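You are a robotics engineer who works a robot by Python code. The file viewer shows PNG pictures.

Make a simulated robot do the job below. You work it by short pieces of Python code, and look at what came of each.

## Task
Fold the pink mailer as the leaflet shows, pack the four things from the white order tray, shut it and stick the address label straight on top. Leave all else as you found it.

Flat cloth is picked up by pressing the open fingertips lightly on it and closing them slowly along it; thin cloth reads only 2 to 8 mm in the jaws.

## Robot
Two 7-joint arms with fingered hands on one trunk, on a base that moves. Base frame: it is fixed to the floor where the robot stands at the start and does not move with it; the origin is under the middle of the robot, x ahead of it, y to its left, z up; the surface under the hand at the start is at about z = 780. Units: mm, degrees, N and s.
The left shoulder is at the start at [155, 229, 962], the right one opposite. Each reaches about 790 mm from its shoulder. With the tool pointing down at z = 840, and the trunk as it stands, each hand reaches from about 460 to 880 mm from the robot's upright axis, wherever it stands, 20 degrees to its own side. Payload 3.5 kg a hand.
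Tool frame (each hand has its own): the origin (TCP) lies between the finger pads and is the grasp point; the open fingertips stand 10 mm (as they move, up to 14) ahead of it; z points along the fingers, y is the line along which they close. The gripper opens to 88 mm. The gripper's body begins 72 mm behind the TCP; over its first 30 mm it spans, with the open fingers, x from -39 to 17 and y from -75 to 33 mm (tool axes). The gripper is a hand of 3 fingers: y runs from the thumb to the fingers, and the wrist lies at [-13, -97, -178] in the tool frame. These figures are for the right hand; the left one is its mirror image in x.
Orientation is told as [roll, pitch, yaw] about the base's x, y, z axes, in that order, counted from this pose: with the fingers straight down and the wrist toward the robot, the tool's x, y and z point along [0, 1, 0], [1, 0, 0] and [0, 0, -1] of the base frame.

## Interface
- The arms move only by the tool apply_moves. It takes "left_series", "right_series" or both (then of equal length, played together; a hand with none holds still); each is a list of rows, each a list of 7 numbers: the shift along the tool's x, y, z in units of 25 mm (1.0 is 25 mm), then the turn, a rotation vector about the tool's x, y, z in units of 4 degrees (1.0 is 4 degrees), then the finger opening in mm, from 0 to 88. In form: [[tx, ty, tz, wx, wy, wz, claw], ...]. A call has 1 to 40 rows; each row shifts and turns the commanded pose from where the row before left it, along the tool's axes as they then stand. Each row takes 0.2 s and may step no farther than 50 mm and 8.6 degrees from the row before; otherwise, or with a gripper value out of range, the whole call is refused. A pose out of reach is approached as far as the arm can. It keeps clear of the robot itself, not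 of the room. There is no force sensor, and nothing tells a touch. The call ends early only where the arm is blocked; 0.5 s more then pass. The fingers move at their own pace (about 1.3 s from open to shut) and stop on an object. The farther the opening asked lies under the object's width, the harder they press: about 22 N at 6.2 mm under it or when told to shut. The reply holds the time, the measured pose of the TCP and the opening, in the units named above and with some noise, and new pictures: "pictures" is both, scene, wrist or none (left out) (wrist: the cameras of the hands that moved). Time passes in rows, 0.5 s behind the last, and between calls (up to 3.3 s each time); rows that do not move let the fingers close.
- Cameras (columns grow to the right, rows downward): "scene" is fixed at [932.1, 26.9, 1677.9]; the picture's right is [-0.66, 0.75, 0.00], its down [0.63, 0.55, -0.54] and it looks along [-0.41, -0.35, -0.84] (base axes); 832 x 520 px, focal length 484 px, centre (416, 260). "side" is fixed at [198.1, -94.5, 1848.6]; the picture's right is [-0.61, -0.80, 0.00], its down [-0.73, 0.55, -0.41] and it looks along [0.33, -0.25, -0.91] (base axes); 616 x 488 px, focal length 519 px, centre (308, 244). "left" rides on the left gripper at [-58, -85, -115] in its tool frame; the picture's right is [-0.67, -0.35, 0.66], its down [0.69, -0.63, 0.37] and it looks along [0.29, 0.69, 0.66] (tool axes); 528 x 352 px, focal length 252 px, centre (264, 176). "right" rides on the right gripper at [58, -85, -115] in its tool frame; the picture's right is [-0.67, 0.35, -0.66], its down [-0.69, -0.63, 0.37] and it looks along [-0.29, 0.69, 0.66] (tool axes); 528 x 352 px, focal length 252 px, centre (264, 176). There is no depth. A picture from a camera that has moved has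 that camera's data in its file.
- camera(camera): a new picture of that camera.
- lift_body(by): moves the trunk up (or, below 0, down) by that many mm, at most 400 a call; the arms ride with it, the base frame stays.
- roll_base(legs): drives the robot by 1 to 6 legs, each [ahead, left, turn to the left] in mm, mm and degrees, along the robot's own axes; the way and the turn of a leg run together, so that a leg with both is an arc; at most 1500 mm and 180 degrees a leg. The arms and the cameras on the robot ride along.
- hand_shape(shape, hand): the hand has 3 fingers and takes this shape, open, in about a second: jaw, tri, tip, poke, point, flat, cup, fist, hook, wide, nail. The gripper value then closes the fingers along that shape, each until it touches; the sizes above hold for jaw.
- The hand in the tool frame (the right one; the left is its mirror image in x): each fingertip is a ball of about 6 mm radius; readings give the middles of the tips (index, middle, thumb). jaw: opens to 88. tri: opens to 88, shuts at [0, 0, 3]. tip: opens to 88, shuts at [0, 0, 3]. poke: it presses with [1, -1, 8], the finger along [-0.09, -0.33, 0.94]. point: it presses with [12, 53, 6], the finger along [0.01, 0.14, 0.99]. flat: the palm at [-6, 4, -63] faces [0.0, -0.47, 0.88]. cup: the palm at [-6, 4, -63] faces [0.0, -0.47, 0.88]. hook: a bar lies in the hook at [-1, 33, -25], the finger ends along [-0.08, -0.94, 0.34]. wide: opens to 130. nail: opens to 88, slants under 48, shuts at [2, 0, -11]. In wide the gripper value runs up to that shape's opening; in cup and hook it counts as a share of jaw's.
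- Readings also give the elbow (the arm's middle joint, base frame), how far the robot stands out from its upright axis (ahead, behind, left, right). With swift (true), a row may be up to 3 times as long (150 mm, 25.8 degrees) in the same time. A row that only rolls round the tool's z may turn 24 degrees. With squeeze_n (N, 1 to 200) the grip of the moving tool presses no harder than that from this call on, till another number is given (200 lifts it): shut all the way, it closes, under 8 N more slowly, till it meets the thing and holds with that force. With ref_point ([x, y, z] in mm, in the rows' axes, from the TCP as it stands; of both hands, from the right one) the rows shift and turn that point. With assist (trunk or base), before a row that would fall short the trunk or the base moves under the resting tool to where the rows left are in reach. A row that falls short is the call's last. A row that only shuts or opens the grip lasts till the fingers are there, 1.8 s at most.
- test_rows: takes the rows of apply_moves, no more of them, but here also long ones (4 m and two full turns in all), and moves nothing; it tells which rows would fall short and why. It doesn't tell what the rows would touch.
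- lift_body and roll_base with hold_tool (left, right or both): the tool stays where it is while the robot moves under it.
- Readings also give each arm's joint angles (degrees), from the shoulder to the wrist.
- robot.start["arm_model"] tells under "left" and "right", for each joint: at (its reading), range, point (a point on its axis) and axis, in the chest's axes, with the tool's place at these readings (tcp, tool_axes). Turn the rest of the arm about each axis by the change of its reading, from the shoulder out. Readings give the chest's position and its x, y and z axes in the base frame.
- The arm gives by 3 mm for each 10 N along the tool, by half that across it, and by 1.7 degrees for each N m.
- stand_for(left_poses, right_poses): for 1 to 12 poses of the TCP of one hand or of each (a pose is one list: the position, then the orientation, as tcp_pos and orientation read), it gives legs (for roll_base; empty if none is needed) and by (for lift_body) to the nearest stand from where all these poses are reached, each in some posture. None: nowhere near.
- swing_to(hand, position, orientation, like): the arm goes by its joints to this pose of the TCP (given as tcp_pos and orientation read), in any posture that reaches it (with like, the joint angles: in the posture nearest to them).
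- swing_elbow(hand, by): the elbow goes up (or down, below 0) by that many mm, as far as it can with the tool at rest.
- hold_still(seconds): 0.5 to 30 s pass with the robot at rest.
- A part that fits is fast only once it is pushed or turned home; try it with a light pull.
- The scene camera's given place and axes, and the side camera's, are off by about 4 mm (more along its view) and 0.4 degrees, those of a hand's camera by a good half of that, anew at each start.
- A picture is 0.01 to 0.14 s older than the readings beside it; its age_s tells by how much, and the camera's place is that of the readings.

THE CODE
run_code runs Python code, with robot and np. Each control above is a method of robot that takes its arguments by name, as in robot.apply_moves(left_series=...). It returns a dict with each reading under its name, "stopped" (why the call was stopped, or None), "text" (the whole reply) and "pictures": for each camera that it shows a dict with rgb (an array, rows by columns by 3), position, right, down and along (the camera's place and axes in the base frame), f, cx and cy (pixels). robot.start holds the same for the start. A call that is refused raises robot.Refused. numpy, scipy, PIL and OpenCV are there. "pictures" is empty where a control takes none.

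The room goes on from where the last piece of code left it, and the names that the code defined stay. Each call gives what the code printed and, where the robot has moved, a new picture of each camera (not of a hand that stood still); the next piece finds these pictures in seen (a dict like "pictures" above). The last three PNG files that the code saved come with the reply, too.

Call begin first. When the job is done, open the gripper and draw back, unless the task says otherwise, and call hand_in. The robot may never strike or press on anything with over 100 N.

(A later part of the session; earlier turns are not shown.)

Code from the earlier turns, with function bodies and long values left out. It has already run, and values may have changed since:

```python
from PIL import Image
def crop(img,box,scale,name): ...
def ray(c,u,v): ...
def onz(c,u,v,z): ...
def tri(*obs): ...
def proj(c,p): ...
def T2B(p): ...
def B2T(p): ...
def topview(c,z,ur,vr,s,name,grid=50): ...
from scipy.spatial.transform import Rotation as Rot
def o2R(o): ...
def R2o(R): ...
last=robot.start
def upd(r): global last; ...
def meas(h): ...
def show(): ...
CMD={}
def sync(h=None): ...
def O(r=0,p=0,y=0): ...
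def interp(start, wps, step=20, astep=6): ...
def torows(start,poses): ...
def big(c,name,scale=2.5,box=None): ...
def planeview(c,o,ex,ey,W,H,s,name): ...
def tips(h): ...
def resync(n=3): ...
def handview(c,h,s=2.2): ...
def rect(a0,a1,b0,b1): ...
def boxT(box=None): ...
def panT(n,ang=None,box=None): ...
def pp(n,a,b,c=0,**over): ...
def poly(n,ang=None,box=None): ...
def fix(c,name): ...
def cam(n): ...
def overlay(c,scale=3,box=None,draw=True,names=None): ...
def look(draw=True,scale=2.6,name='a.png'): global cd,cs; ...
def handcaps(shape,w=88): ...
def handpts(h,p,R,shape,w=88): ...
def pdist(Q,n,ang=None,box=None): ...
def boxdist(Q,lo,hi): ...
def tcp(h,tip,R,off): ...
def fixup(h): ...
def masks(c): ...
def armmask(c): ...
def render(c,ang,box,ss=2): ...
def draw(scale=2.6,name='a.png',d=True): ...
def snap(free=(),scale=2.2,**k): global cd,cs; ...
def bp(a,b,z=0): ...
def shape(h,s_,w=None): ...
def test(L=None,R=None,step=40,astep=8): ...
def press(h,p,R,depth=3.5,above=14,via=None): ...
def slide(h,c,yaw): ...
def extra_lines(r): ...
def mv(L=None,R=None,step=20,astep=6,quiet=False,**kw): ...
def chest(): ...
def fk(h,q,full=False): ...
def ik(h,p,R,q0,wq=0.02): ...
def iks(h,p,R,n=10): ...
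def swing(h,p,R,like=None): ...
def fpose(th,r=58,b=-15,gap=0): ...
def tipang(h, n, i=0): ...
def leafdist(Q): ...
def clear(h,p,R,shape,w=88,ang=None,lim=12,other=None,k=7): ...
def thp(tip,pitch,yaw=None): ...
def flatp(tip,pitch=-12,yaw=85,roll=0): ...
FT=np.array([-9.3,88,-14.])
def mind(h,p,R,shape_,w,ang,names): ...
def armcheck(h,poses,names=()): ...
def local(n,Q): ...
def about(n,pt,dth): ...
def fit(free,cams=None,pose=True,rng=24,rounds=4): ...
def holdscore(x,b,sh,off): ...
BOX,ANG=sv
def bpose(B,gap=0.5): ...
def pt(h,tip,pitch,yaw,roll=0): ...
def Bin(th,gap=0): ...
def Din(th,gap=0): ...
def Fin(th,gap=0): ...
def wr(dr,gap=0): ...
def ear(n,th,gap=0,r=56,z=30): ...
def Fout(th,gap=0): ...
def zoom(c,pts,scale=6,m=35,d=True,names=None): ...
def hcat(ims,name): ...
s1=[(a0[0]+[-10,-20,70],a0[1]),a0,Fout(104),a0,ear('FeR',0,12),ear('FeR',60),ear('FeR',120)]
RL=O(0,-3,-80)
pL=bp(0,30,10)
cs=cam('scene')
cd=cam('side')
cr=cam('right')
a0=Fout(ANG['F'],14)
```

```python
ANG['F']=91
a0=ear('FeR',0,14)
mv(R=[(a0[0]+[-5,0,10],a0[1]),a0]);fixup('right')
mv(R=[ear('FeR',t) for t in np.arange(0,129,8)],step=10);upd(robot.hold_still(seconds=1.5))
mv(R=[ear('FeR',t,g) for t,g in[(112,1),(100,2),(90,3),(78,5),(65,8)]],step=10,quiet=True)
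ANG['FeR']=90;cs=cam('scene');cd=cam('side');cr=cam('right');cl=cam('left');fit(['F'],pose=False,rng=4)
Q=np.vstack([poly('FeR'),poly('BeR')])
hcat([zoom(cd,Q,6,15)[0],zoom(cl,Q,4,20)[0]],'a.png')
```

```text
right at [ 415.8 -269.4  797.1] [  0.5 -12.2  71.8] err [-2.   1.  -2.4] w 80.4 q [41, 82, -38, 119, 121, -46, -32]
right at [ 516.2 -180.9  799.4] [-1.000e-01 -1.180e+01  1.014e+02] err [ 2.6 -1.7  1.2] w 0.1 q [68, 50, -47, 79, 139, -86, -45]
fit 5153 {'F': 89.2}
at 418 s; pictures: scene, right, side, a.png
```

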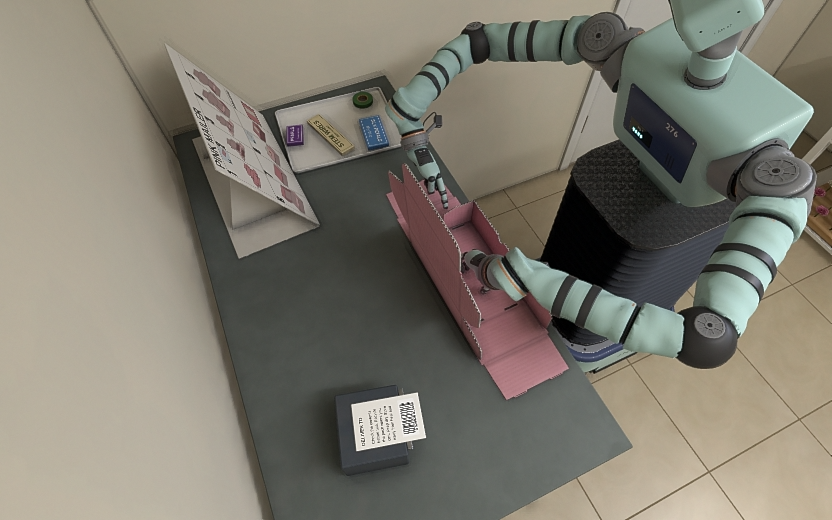

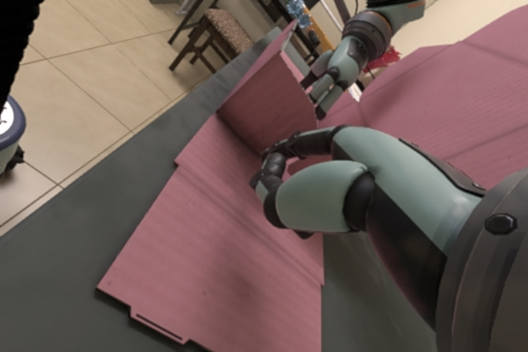

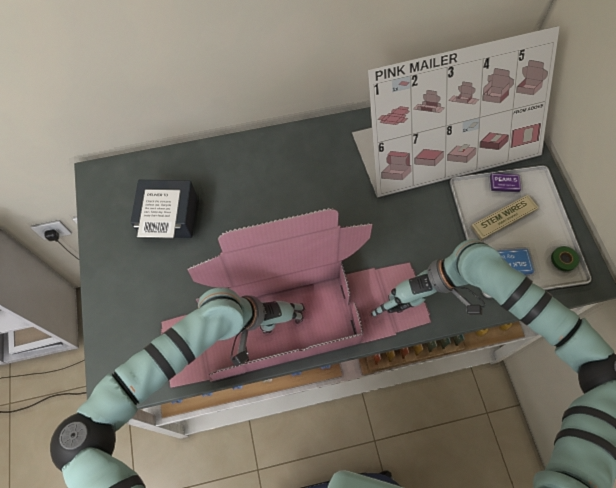

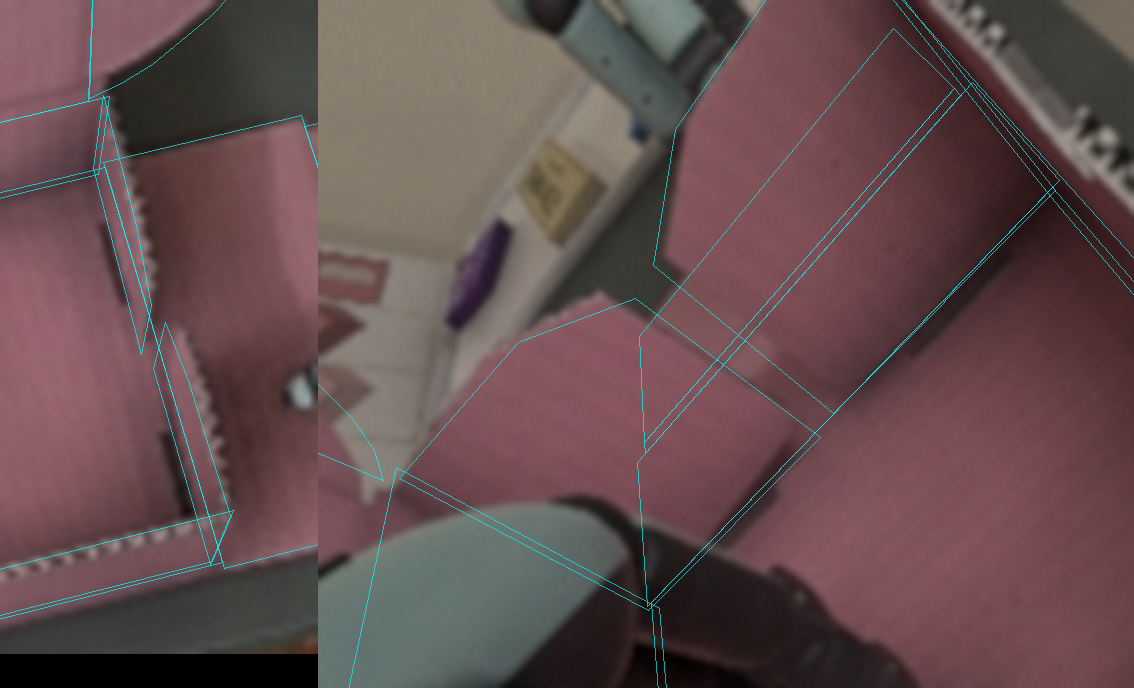

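```python
mv(R=[ear('FeR',t) for t in np.arange(82,123,8)],step=10,quiet=True);upd(robot.hold_still(seconds=0.6))
mv(R=[ear('FeR',t,g) for t,g in[(110,1),(100,2),(90,3),(78,5),(65,8)]],step=10,quiet=True)
ANG.update(B=85,lid=-1,FeR=91)
mv(R=[(CMD['right'][0]+[0,-20,100],O(0,-5,85))],L=[(CMD['left'][0]+[0,0,25],),(CMD['left'][0]+[0,20,100],),([500,200,900],O(0,-12,-80))],step=22)
shape('right','jaw',50);shape('left','point',0);fixup('left');fixup('right')
RR=O(0,-3,84);pR=bp(-5,-20,10);print(clear('right',pR,RR,'jaw',50,lim=25))
press('right',pR,RR,depth=5,via=[(pR+[0,-30,105],RR,50),(pR+[0,0,80],RR)])
cs=cam('scene');cd=cam('side');cl=cam('left');fit(['B','lid','F','DL'],cams=[cs,cd,cl],rng=4)
ot=('right',*meas('right'),'jaw',50);print(last['left_fingertips'])
a0=ear('FeL',0,14);s1=[(a0[0]+[-5,20,70],a0[1]),a0]+[ear('FeL',t) for t in(30,60,90,128)]
print([clear('left',*q,'point',other=ot) for q in s1[:2]],clear('left',*s1[-1],'point',ang={'FeL':128},other=ot));armcheck('left',s1);test(L=s1)
a0=ear('BeL',0,14);s2=[(a0[0]+[-30,70,70],a0[1]),a0]+[ear('BeL',t) for t in(30,60,90,128)]
print([clear('left',*q,'point',other=ot,lim=25) for q in s2[:2]]);test(L=s2)
```

```text
left at [500.  200.5 900.7] [  0.1 -11.8 -79.6] err [-0.   0.5  0.7] w 49.8 q [73, 84, -56, 94, 156, -71, -45]
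right at [ 498.5 -268.5  903.6] [-0.4 -4.7 85.1] err [1.1 1.1 3.9] w 0.0 q [71, 73, -44, 96, 141, -83, -26]
base/thb2:0.4 base/mid2:2.6 table/thb2:2.9 base/idx2:3.1 table/mid2:5.1 table/idx2:5.6 base/thb1:13.3
right at [510.1 -62.  792. ] [-0.1 -2.  84.1] err [ 0.4 -0.4  4. ] w 49.6 q [78, 40, -59, 88, 109, -67, -11]
 tips z [788.  789.7 789.6] [[5.2, 29.9, 5.0], [-9.3, 30.7, 3.4], [-0.2, -33.1, 1.2]]
fit 8222 {'u': 512.7, 'v': -36.5, 'yaw': 1.8, 'B': 86.8, 'lid': -3.1, 'F': 90.3, 'DL': 0.5}
[[-11.4, 53.6, 0.2], [8.2, -6.2, -48.0], [-14.8, 26.3, -22.9]]
['', ''] FeL/idx2:0.0 FeL/idx1:3.5
left keep worst (114, 'table', 2) elbow z [1119, 1077, 1047, 1028, 1016, 1008]
left mid worst (94, 'table', 5) elbow z [1101, 1013, 957, 930, 919, 913]
11 rows: ['every row is in reach']
['', 'BeL/idx2:14.0 BeL/idx1:14.1 BeL/idx0:15.8 BeL/thb2:19.8 table/idx2:23.7']
13 rows: ['left hand would fall short: row 3, 5, 6 (row 3: joint 5 at its end (1 is at the shoulder); short by 13.0 mm and 2.0 degrees; another posture of the arm reaches the last pose; with assist the robot looks for a place from which the rows are in reach)']
at 437 s; pictures: scene, right, left, side
```

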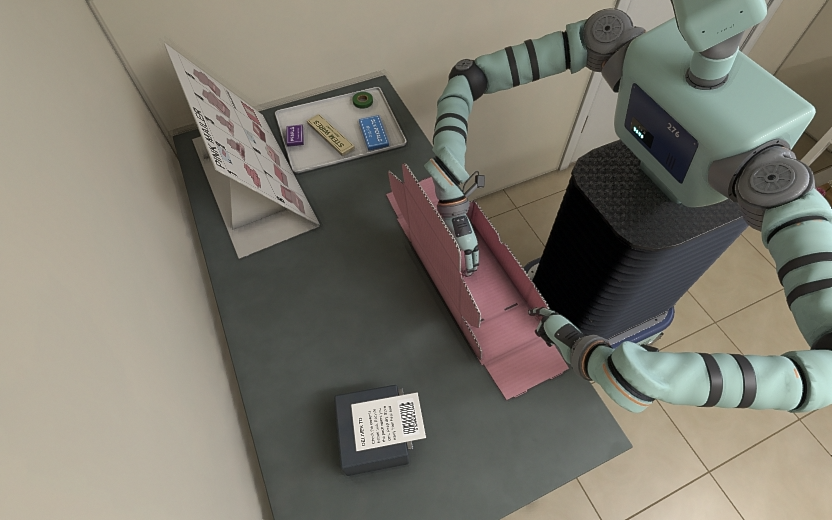

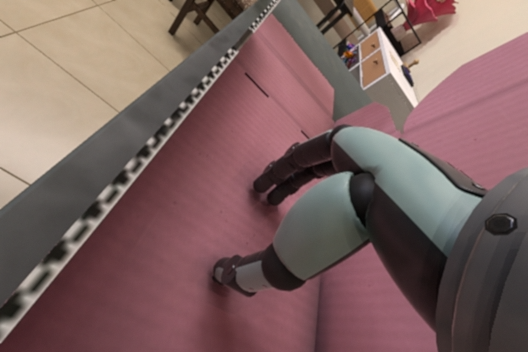

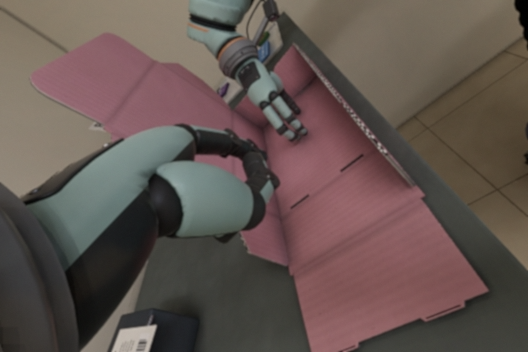

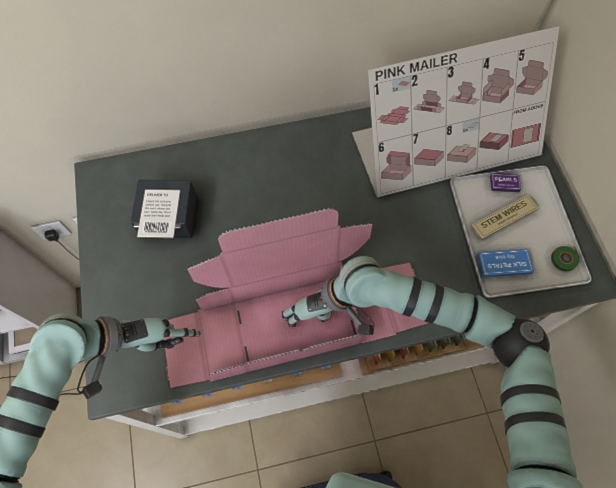

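```python
fit([],rng=6)
a0=ear('FeL',0,14)
mv(L=[(a0[0]+[-5,20,70],a0[1]),a0]);fixup('left')
mv(L=[ear('FeL',t) for t in np.arange(0,131,8.1)],step=10);upd(robot.hold_still(seconds=2.2))
mv(L=[ear('FeL',t,g) for t,g in[(112,1),(100,2),(90,3),(78,5),(65,8)]],step=10,quiet=True)
ANG['FeL']=90;cs=cam('scene');cd=cam('side');cr=cam('right');fit(['F'],rng=4)
Q=poly('FeL')
hcat([zoom(cd,Q,6,20)[0],zoom(cs,Q,5,20)[0],zoom(cr,Q,3,20)[0]],'a.png')
```

```text
fit 5179 {'u': 512.7, 'v': -37.9, 'yaw': 1.3}
left at [402.6 185.6 799.6] [  0.1 -12.1 -69. ] err [-2.  -0.3  0.4] w 0.1 q [55, 96, -62, 121, 139, -32, -53]
left at [506.2  99.3 798.4] [ -0.2 -12.  -98.7] err [ 2.1  1.1 -0.4] w 0.1 q [73, 61, -62, 82, 150, -75, -56]
fit 5474 {'u': 512.7, 'v': -37.9, 'yaw': 1.3, 'F': 89.0}
at 449 s; pictures: scene, left, side, a.png
```

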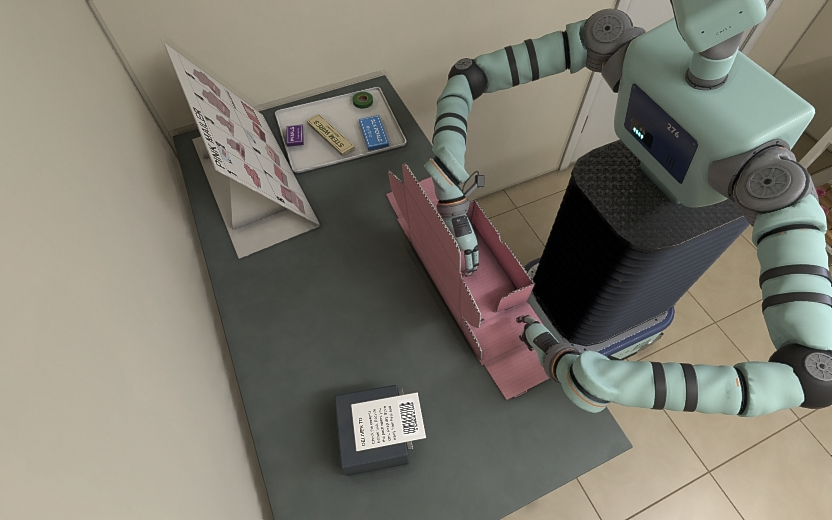

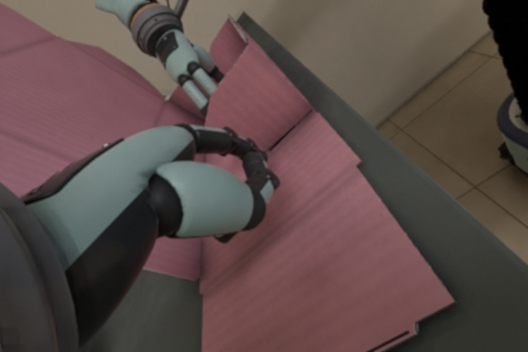

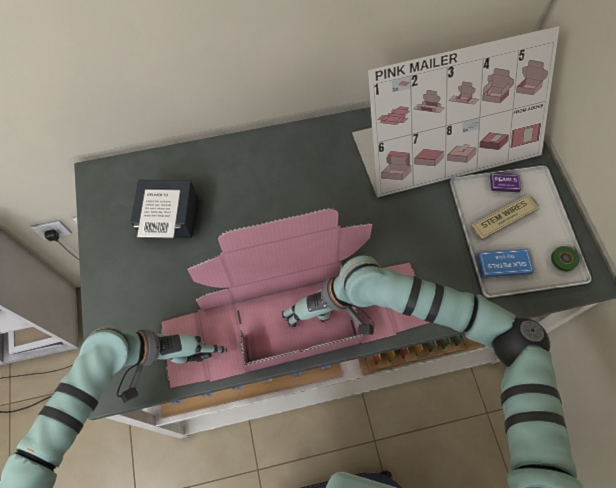

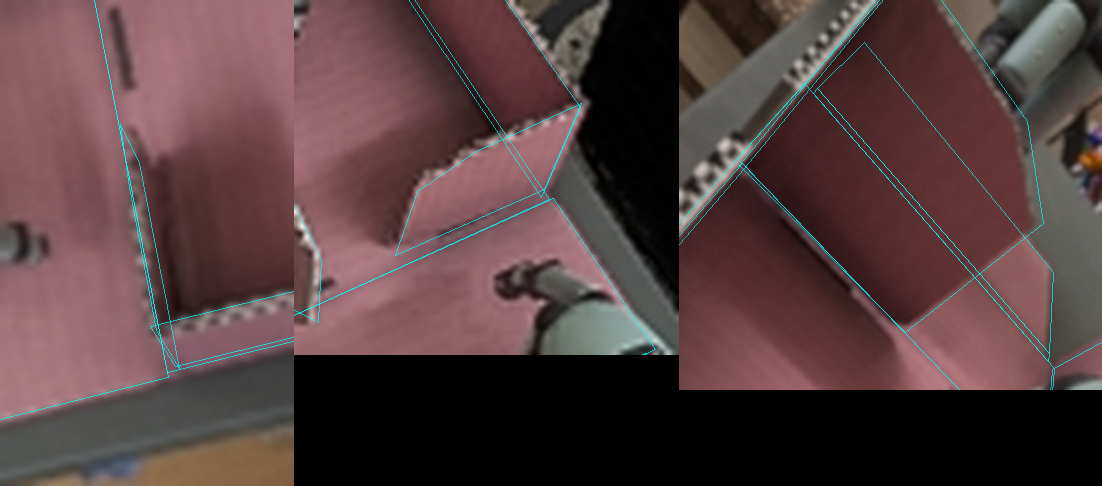

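```python
ANG['FeL']=93
mv(L=[(CMD['left'][0]+[10,70,50],O(0,-12,-90))],R=[(CMD['right'][0]+[0,0,18],)],quiet=True)
upd(robot.roll_base(legs=[[95,0,0]],hold_tool='both'));sync()
press('right',pR,RR,depth=5,above=10)
a0=ear('BeL',0,14);pre=[([590,250,860],O(0,-12,-95)),(a0[0]+[0,40,15],a0[1]),a0];s2=pre+[ear('BeL',t) for t in(30,60,90,128)]
print([clear('left',*q,'point',lim=30) for q in pre]);armcheck('left',s2)
if test(L=s2):
    mv(L=pre);fixup('left')
    mv(L=[ear('BeL',t) for t in np.arange(0,130,8.05)],step=10);upd(robot.hold_still(seconds=2.2))
    mv(L=[ear('BeL',t,g) for t,g in[(112,1),(100,2),(90,3),(78,5),(65,8)]],step=10,quiet=True)
    ANG['BeL']=92;cs=cam('scene');cd=cam('side');cr=cam('right');fit(['F','B','lid'],rng=4)
    Q=np.vstack([poly('FeL'),poly('BeL')])
    hcat([zoom(cd,Q,5,20)[0],zoom(cs,Q,5,20)[0],zoom(cr,Q,3,20)[0]],'a.png')
```

```text
right at [508.2 -61.3 794.3] [-0.3 -2.6 84.1] err [-1.5  0.3  6.3] w 49.4 q [74, 48, -63, 112, 95, -62, 8]
 tips z [790.6 792.3 791.3] [[5.2, 29.9, 5.0], [-9.3, 30.7, 3.4], [-0.9, -30.8, 1.6]]
['', 'BeL/idx2:25.3 BeL/idx1:28.6', 'BeL/idx2:14.0 BeL/idx1:14.1 BeL/idx0:15.8 BeL/thb2:19.8 table/idx2:23.7 SL/idx2:28.5']
left keep worst (64, 'disp', 2) elbow z [1012, 985, 973, 972, 973, 975, 973]
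left mid worst (64, 'disp', 2) elbow z [997, 958, 934, 919, 916, 913, 914]
14 rows: ['every row is in reach']
left at [633.3 186.5 798.4] [   0.2  -12.3 -102.7] err [2.5 1.2 0.6] w 80.7 q [66, 54, -41, 62, 152, -107, -54]
left at [541.  103.2 803.6] [ -0.1 -11.6 -79. ] err [ 0.3 -0.7  1.8] w 80.7 q [48, 67, -36, 111, 119, -62, -25]
fit 5237 {'u': 512.7, 'v': -37.9, 'yaw': 1.3, 'F': 89.0, 'B': 88.7, 'lid': -3.2}
at 467 s; pictures: scene, left, side, a.png
```

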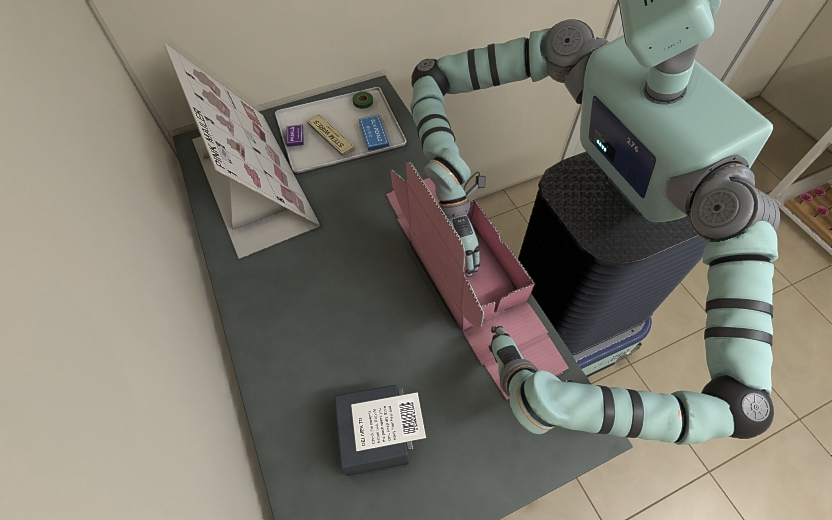

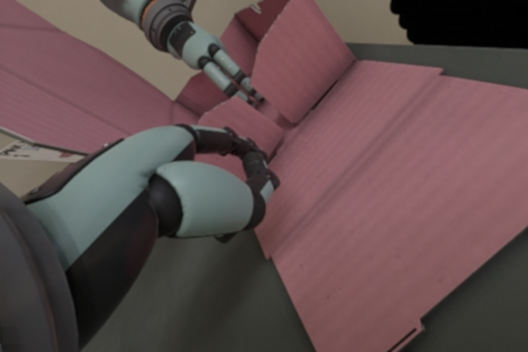

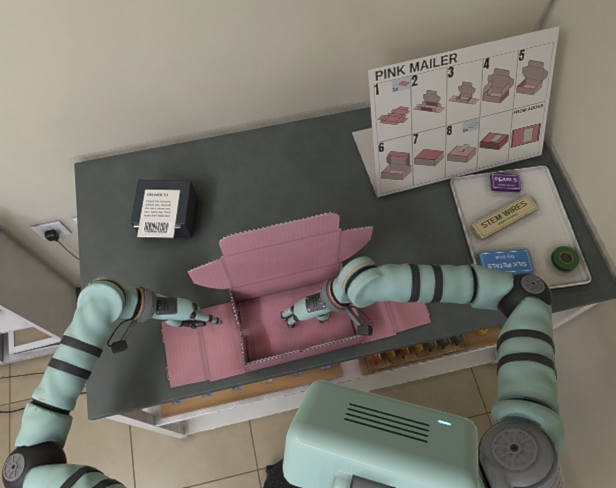

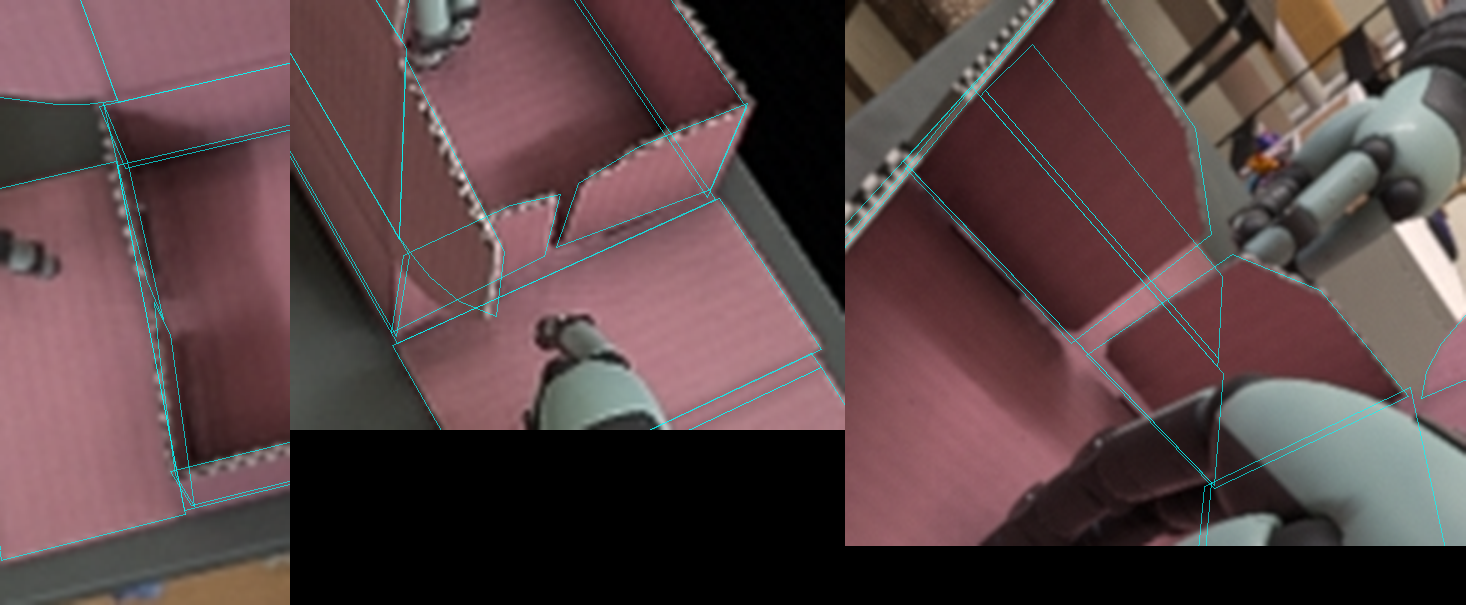

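```python
ANG['BeL']=93
mv(L=[(CMD['left'][0]+[0,60,30],),([480,340,850],O(0,-12,-88))],R=[(CMD['right'][0]+[0,0,20],),(CMD['right'][0]+[-15,-10,105],)],quiet=True)
upd(robot.roll_base(legs=[[-85,0,0]],hold_tool='both'));sync()
shape('left','flat');mv(L=[(None,None,88)],quiet=True);print(last['left_fingertips'])
def flat(h,tip,pitch=-12,yaw=90,roll=0):
    s_=1 if h=='right' else -1;R_=O(roll,pitch,s_*yaw+BOX['yaw']);return tcp(h,tip,R_,FT),R_
snap(['F','B','lid'],rng=4)
pg=pp('F',-75-52,20,-1.5);Rg=O(0,0,BOX['yaw'])
print(clear('right',pg,Rg,'jaw',30,lim=25));test(R=[(pg+[0,0,65],Rg,30),(pg,Rg),(pg+[16,0,38],O(0,14,BOX['yaw']))])
s1=[flat('left',bp(-30,295,30)),flat('left',bp(-30,295,4.5)),flat('left',bp(-30,245,4.5))]
print(clear('left',*s1[1],'flat',lim=25));armcheck('left',s1);test(L=s1)
```

```text
[[-9.9, 80.9, -20.1], [9.6, 89.1, -16.4], [-32.0, 48.7, -38.9]]
fit 5466 {'u': 512.7, 'v': -38.1, 'yaw': 1.4, 'F': 89.0, 'B': 87.1, 'lid': -1.0}
F/thb2:13.2 F/idx1:13.3 F/mid2:13.6 F/idx2:13.7 F/thb1:14.4 F/idx0:14.6 F/mid1:16.0
15 rows: ['every row is in reach']
table/mid2:-0.4 table/idx2:4.2 table/mid1:9.2 table/idx1:13.0 table/thb2:16.4 IL/mid2:17.0 table/thb1:19.9
left keep worst (72, 'table', 2) elbow z [954, 940, 931]
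left mid worst (72, 'table', 2) elbow z [940, 920, 908]
5 rows: ['every row is in reach']
at 474 s; pictures: scene, right, left, side, a.png
```

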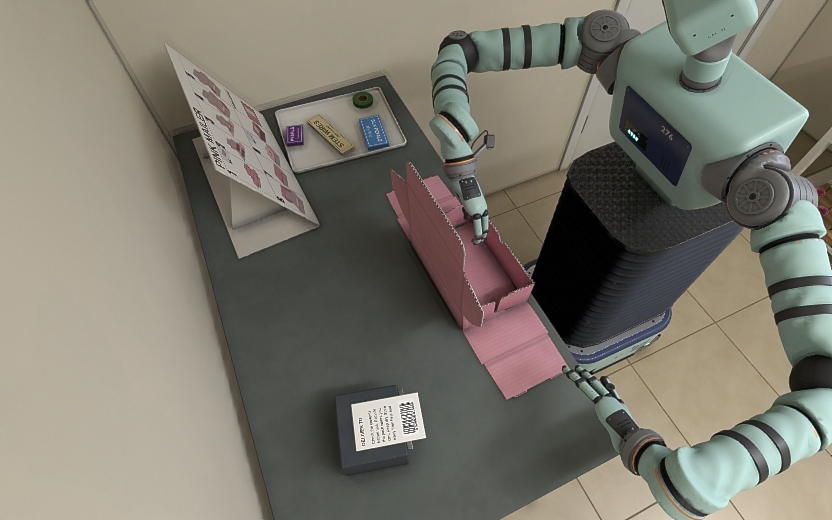

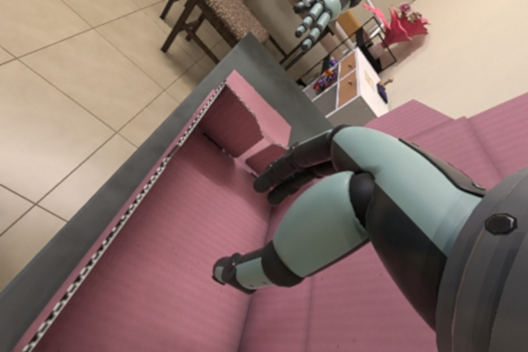

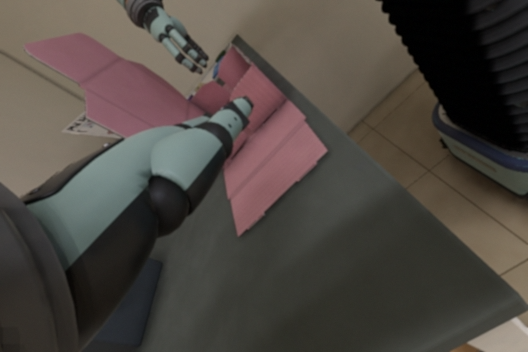

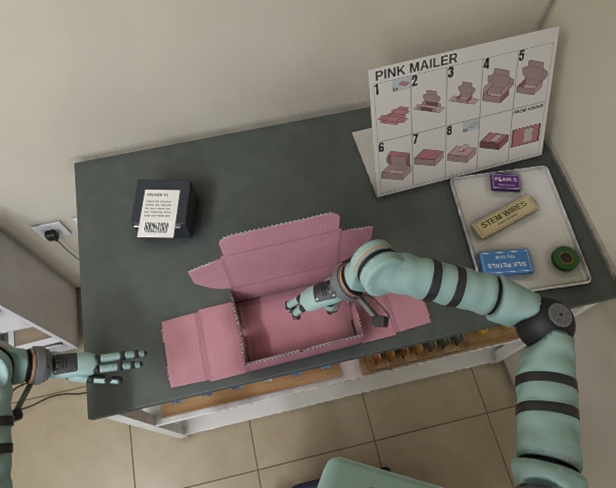

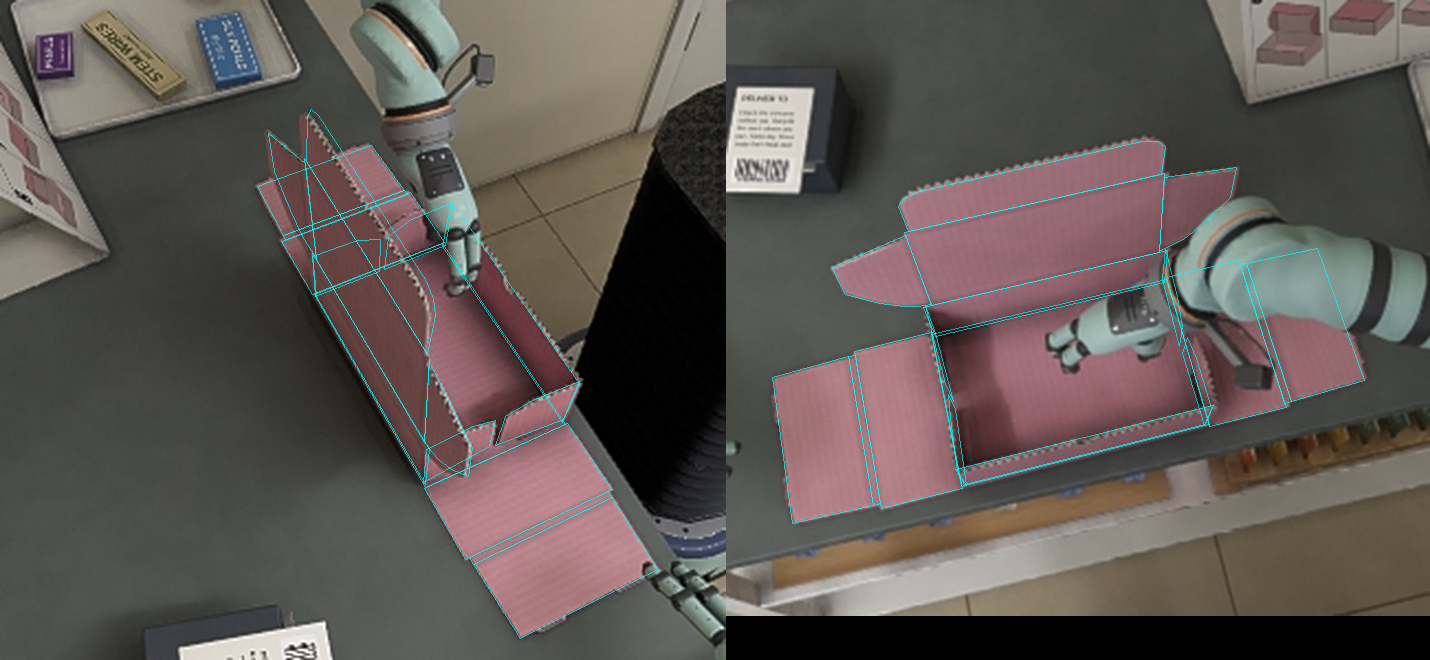

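```python
def tilt(p,R,deg):
    o=bp(76,0,-3);Rm=Rot.from_rotvec(np.radians(deg)*boxT()[:3,1]).as_matrix();return o+Rm@(p-o),Rm@R
mv(R=[(pg+[0,-10,70],O(0,0,30),30),(pg+[0,0,42],Rg)],L=[s1[0],flat('left',bp(-30,297,10))],step=22,quiet=True);fixup('right');fixup('left')
mv(R=[(pg,Rg)],step=10)
mv(R=[(None,None,0)],squeeze_n=20,quiet=True)
mv(R=[tilt(pg,Rg,d) for d in np.arange(2,15,2)],L=[flat('left',bp(-30,295,4.5))],step=8)
print(tips('left').round(1));cl=cam('left');big(cl,'a.png',2.5,(120,30,420,300))
```

```text
right at [434.2 -17.8 834.4] [ 0.1 -0.1  1.4] err [-2.1  2.2  0.9] w 30.5 q [108, 31, -88, 116, 87, -105, 145]
left at [463.2 340.1 756.4] [  0.3 -11.9 -88.4] err [-0.8  1.1  0.9] w 0.2 q [35, 68, -17, 72, 152, -104, -60]
right at [452.8 -19.7 869.7] [ 0.2 14.   1.5] err [-1.  -0.1  1. ] w 0.2 q [109, 34, -81, 105, 104, -100, 126]
[[455.3 264.8 792.7]
 [475.  256.6 790.9]
 [430.6 300.1 804.5]]
at 483 s; pictures: scene, right, left, side, a.png
```

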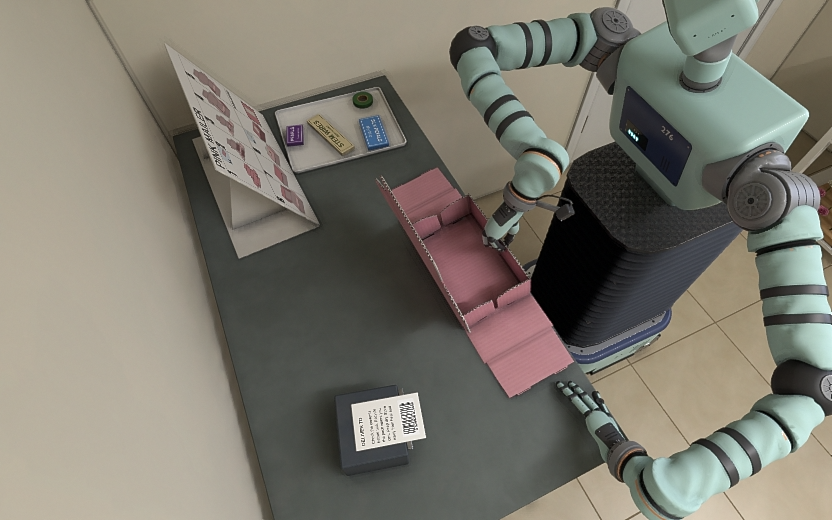

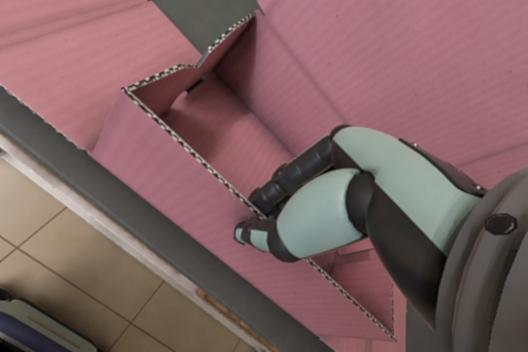

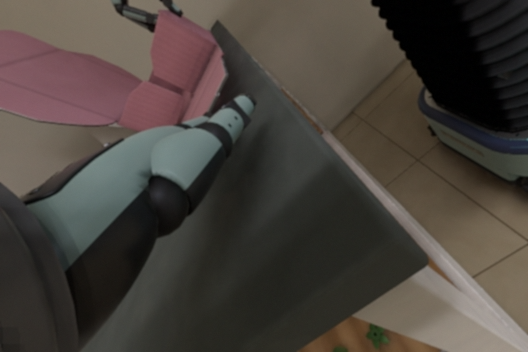

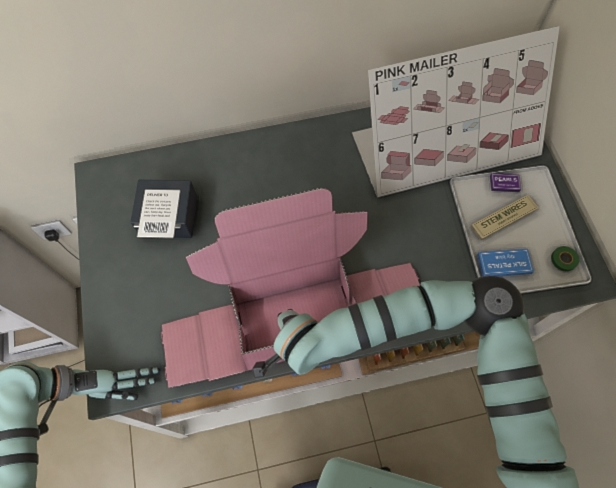

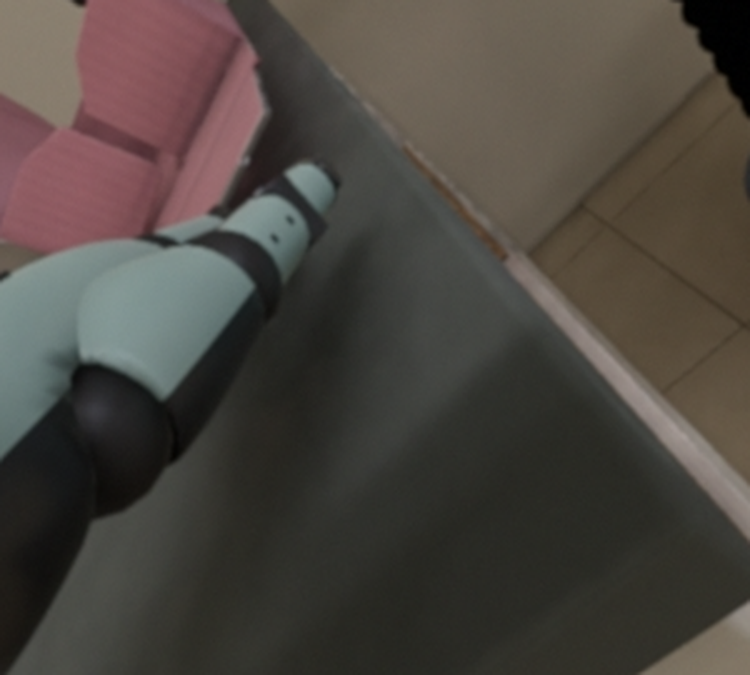

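```python
cs=cam('scene');cd=cam('side');p,e=tri((cs,574,362),(cd,169,386));zc=B2T(p);print(zc.round(1),e)
assert zc[2]>808
mv(L=[flat('left',bp(-30,250,4.5))],step=8);print(tips('left').round(1))
mv(R=[tilt(pg,Rg,d) for d in np.arange(12,-1,-2)],step=8,quiet=True)
mv(R=[(None,None,30)],squeeze_n=200,quiet=True)
RR=O(0,-3,84+BOX['yaw']);pR=bp(0,-35,10)
mv(R=[(pg+[0,0,55],Rg),(pg+[40,-40,75],O(0,0,50),50)],step=22,quiet=True)
ANG['SL']=6;ANG['IL']=ANG['PL']=2;snap(['SL','F'],rng=6);pR=bp(0,-35,10)
press('right',pR,RR,depth=5,via=[(pR+[0,0,80],RR)])
print(local('IL',tips('left')))
```

```text
[433.2 231.1 810.9] [1.3899753434759592, 1.3899753434759927]
left at [463.  295.2 754.6] [  0.3 -11.9 -88.5] err [-2.1  1.2 -0.9] w 0.2 q [34, 67, -17, 81, 146, -97, -56]
[[455.  219.9 790.9]
 [474.7 211.7 789.1]
 [430.3 255.3 802.7]]
fit 5702 {'u': 511.1, 'v': -41.9, 'yaw': 1.4, 'SL': 8.0, 'F': 86.0}
right at [512.1 -76.9 795.4] [-0.1 -2.9 85.8] err [0.1 0.1 7.4] w 48.7 q [76, 43, -59, 90, 111, -67, -14]
 tips z [794.4 794.1 791.6] [[5.1, 31.4, 2.6], [-10.0, 30.5, 2.9], [0.2, -31.9, 2.2]]
[[-49.  262.  -16.8]
 [-30.  253.1 -17.4]
 [-72.9 299.6 -12.7]]
at 496 s; pictures: scene, right, left, side, a.png
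```

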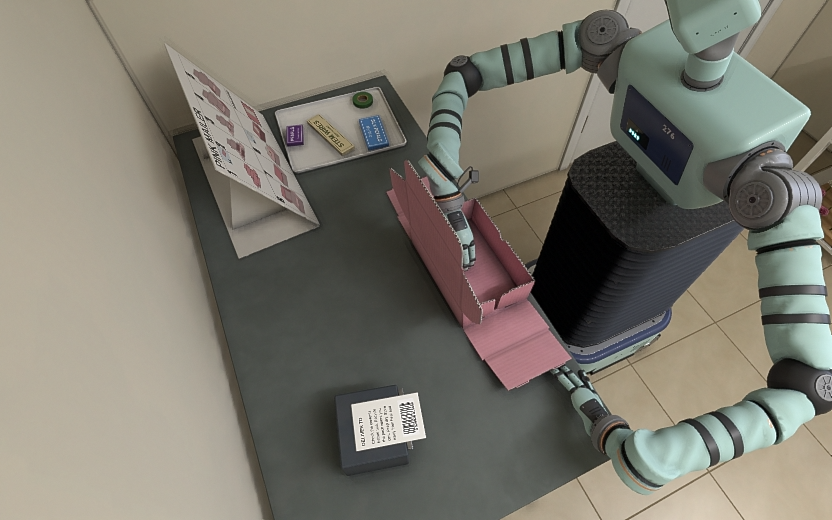

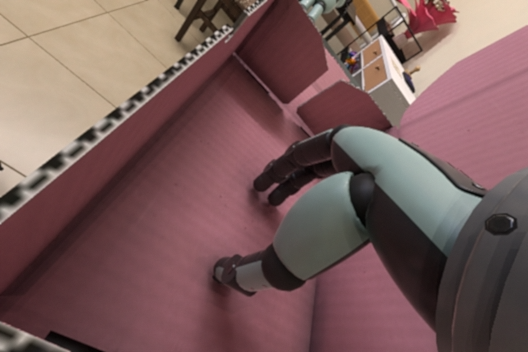

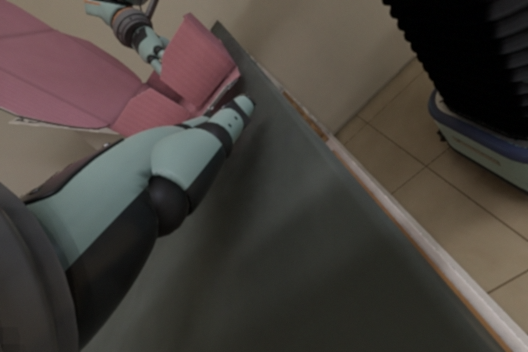

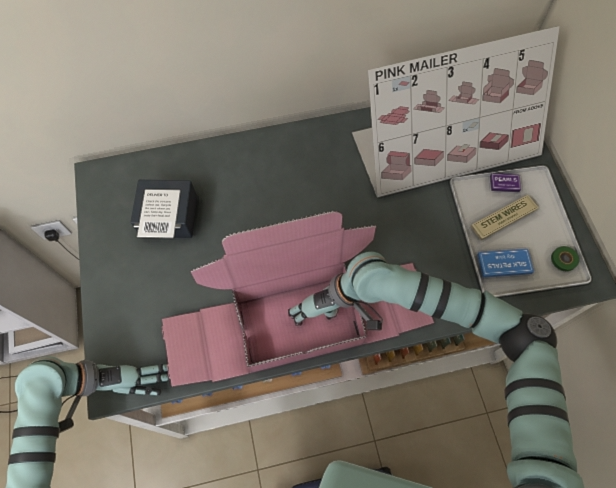

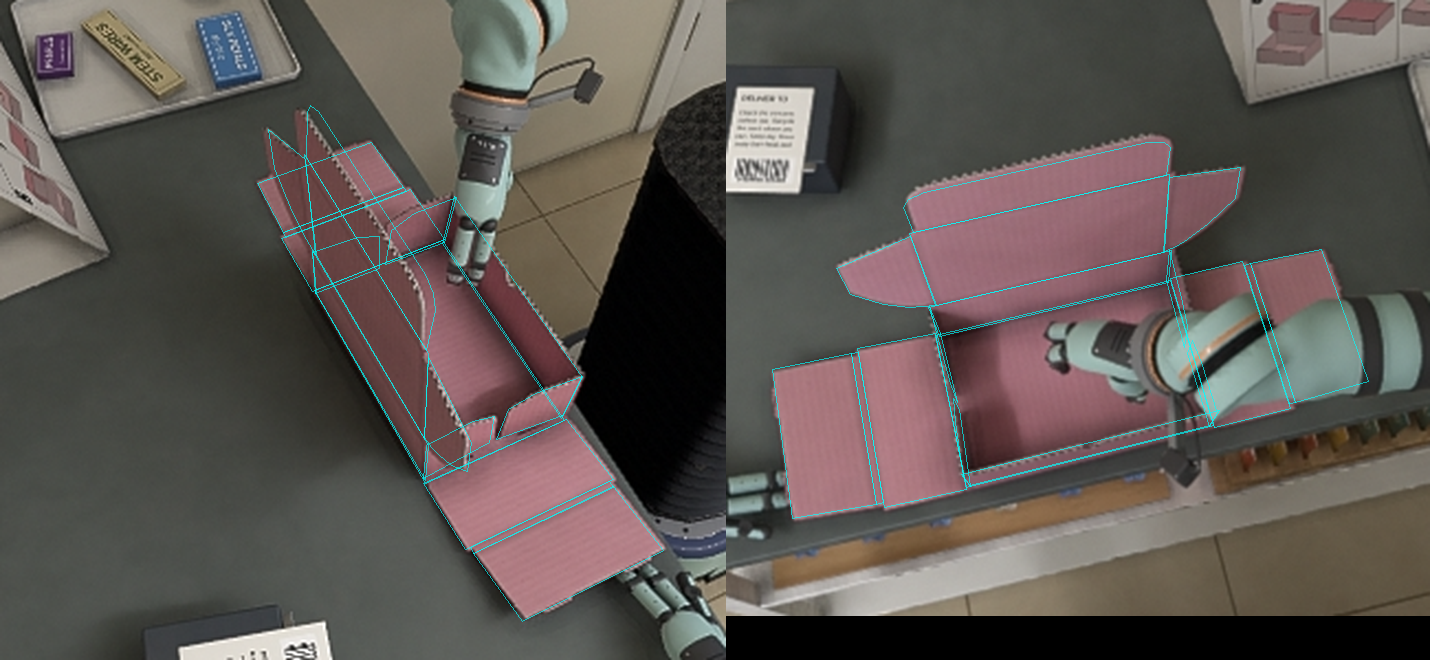

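```python
RR=O(0,0.5,84+BOX['yaw']);pR=bp(0,-35,9.5)
mv(R=[(pR+[0,0,8],RR)],quiet=True);fixup('right');mv(R=[(pR+[0,0,-4.5],RR)],step=5);print(tips('right').round(1))
def sidepose(h,S,I,gap=0.3,a=-18,d=46):
    x='L' if h=='left' else 'R';s_=1 if h=='left' else -1;ang={'S'+x:S,'P'+x:I,'I'+x:I}
    pitch=np.interp(S+2*I,[10,60,120,150],[-13,-16,-10,0])
    for g in np.arange(50,5,-0.5):
        q=flat(h,pp('I'+x,a,s_*(200.3+d),-g,**ang),pitch,88)
        if mind(h,*q,'flat',88,ang,['S'+x,'P'+x,'I'+x])<gap: break
    return q[0],q[1],None,ang
prog=[(S,min(12,0.35*S)) for S in np.arange(12,91,6)]+[(90,16),(90,20),(90,24)]
pth=[sidepose('left',*x) for x in prog];ot=('right',*meas('right'),'jaw',50)
for x,q in list(zip(prog,pth))[::2]: print(np.round(x),q[0].round(),clear('left',q[0],q[1],'flat',ang=q[3],lim=15,k=5,other=ot))
print(CMD['left'][0]);armcheck('left',[q[:2] for q in pth[::3]]);test(L=[q[:2] for q in pth])
```

```text
right at [511.7 -76.7 792.2] [ 0.2 -0.1 85.7] err [-0.3  0.2  4.2] w 48.8 q [78, 43, -61, 90, 110, -68, -11]
[[ 508.9  -45.   789.7]
 [ 523.9  -47.   789.3]
 [ 509.8 -107.   789.8]]
[12.  4.] [473. 286. 767.] IL/mid1:0.3 IL/idx1:0.5 IL/idx2:1.9 IL/mid2:3.5 IL/mid0:5.1
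[24.  8.] [473. 270. 805.] IL/mid1:0.0 IL/mid2:0.5 IL/idx1:0.9 IL/idx2:1.4 IL/mid0:8.9
[36 12] [474. 249. 830.] IL/mid2:0.2 IL/idx2:4.0 IL/mid1:4.5 IL/idx1:7.6
[48 12] [474. 230. 849.] IL/mid2:0.0 IL/idx2:5.1 IL/mid1:6.9 IL/idx1:11.0
[60 12] [475. 208. 864.] IL/mid2:-0.2 IL/idx2:6.0 IL/mid1:8.8 IL/idx1:13.8
[72 12] [475. 183. 873.] IL/mid2:0.1 IL/idx2:7.0 IL/mid1:10.9
[84 12] [476. 158. 878.] IL/mid2:0.2 IL/idx2:7.8 IL/mid1:12.6
[90 16] [476. 139. 877.] IL/mid2:-0.2 IL/idx2:7.8 IL/mid1:13.3
[90 24] [476. 130. 879.] IL/mid2:-0.1 IL/idx2:7.9 IL/mid1:13.8
[465.10317724 293.95391135 755.5097048 ]
left keep worst (80, 'table', 0) elbow z [932, 952, 963, 970, 970, 976]
left mid worst (80, 'table', 0) elbow z [920, 933, 943, 953, 958, 970]
17 rows: ['every row is in reach']
at 497 s; pictures: scene, side
```

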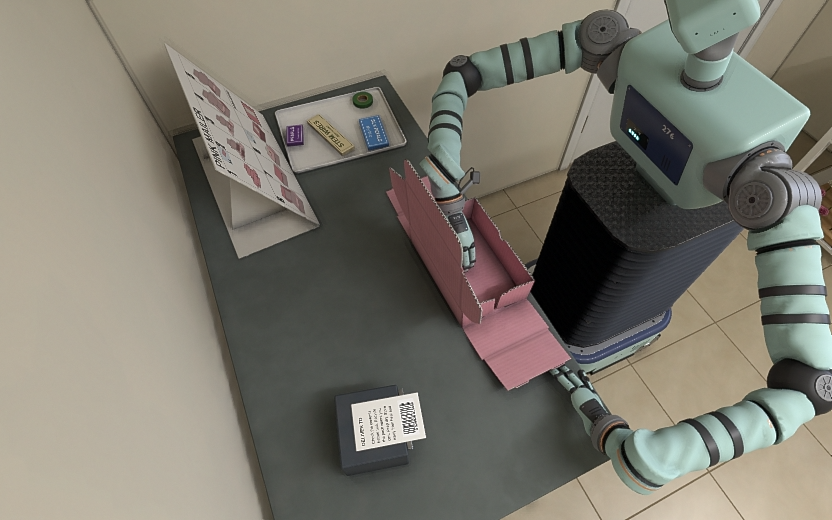

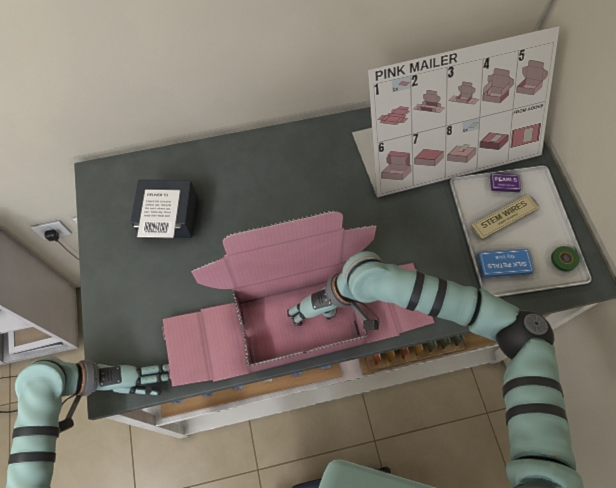

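```python
mv(L=[(CMD['left'][0]+[3,-2,22],)]+[q[:2] for q in pth[2:10]],step=8)
ANG.update(pth[9][3]);snap(['SL','IL'],rng=9)
```

```text
left at [475.2 197.9 868.2] [  0.2 -13.5 -86.4] err [ 0.2  1.9 -1. ] w 0.2 q [45, 70, -19, 98, 145, -89, -34]
fit 5134 {'u': 512.3, 'v': -44.3, 'yaw': 1.4, 'SL': 66.5, 'IL': 10.1}
at 503 s; pictures: scene, left, side, a.png
```

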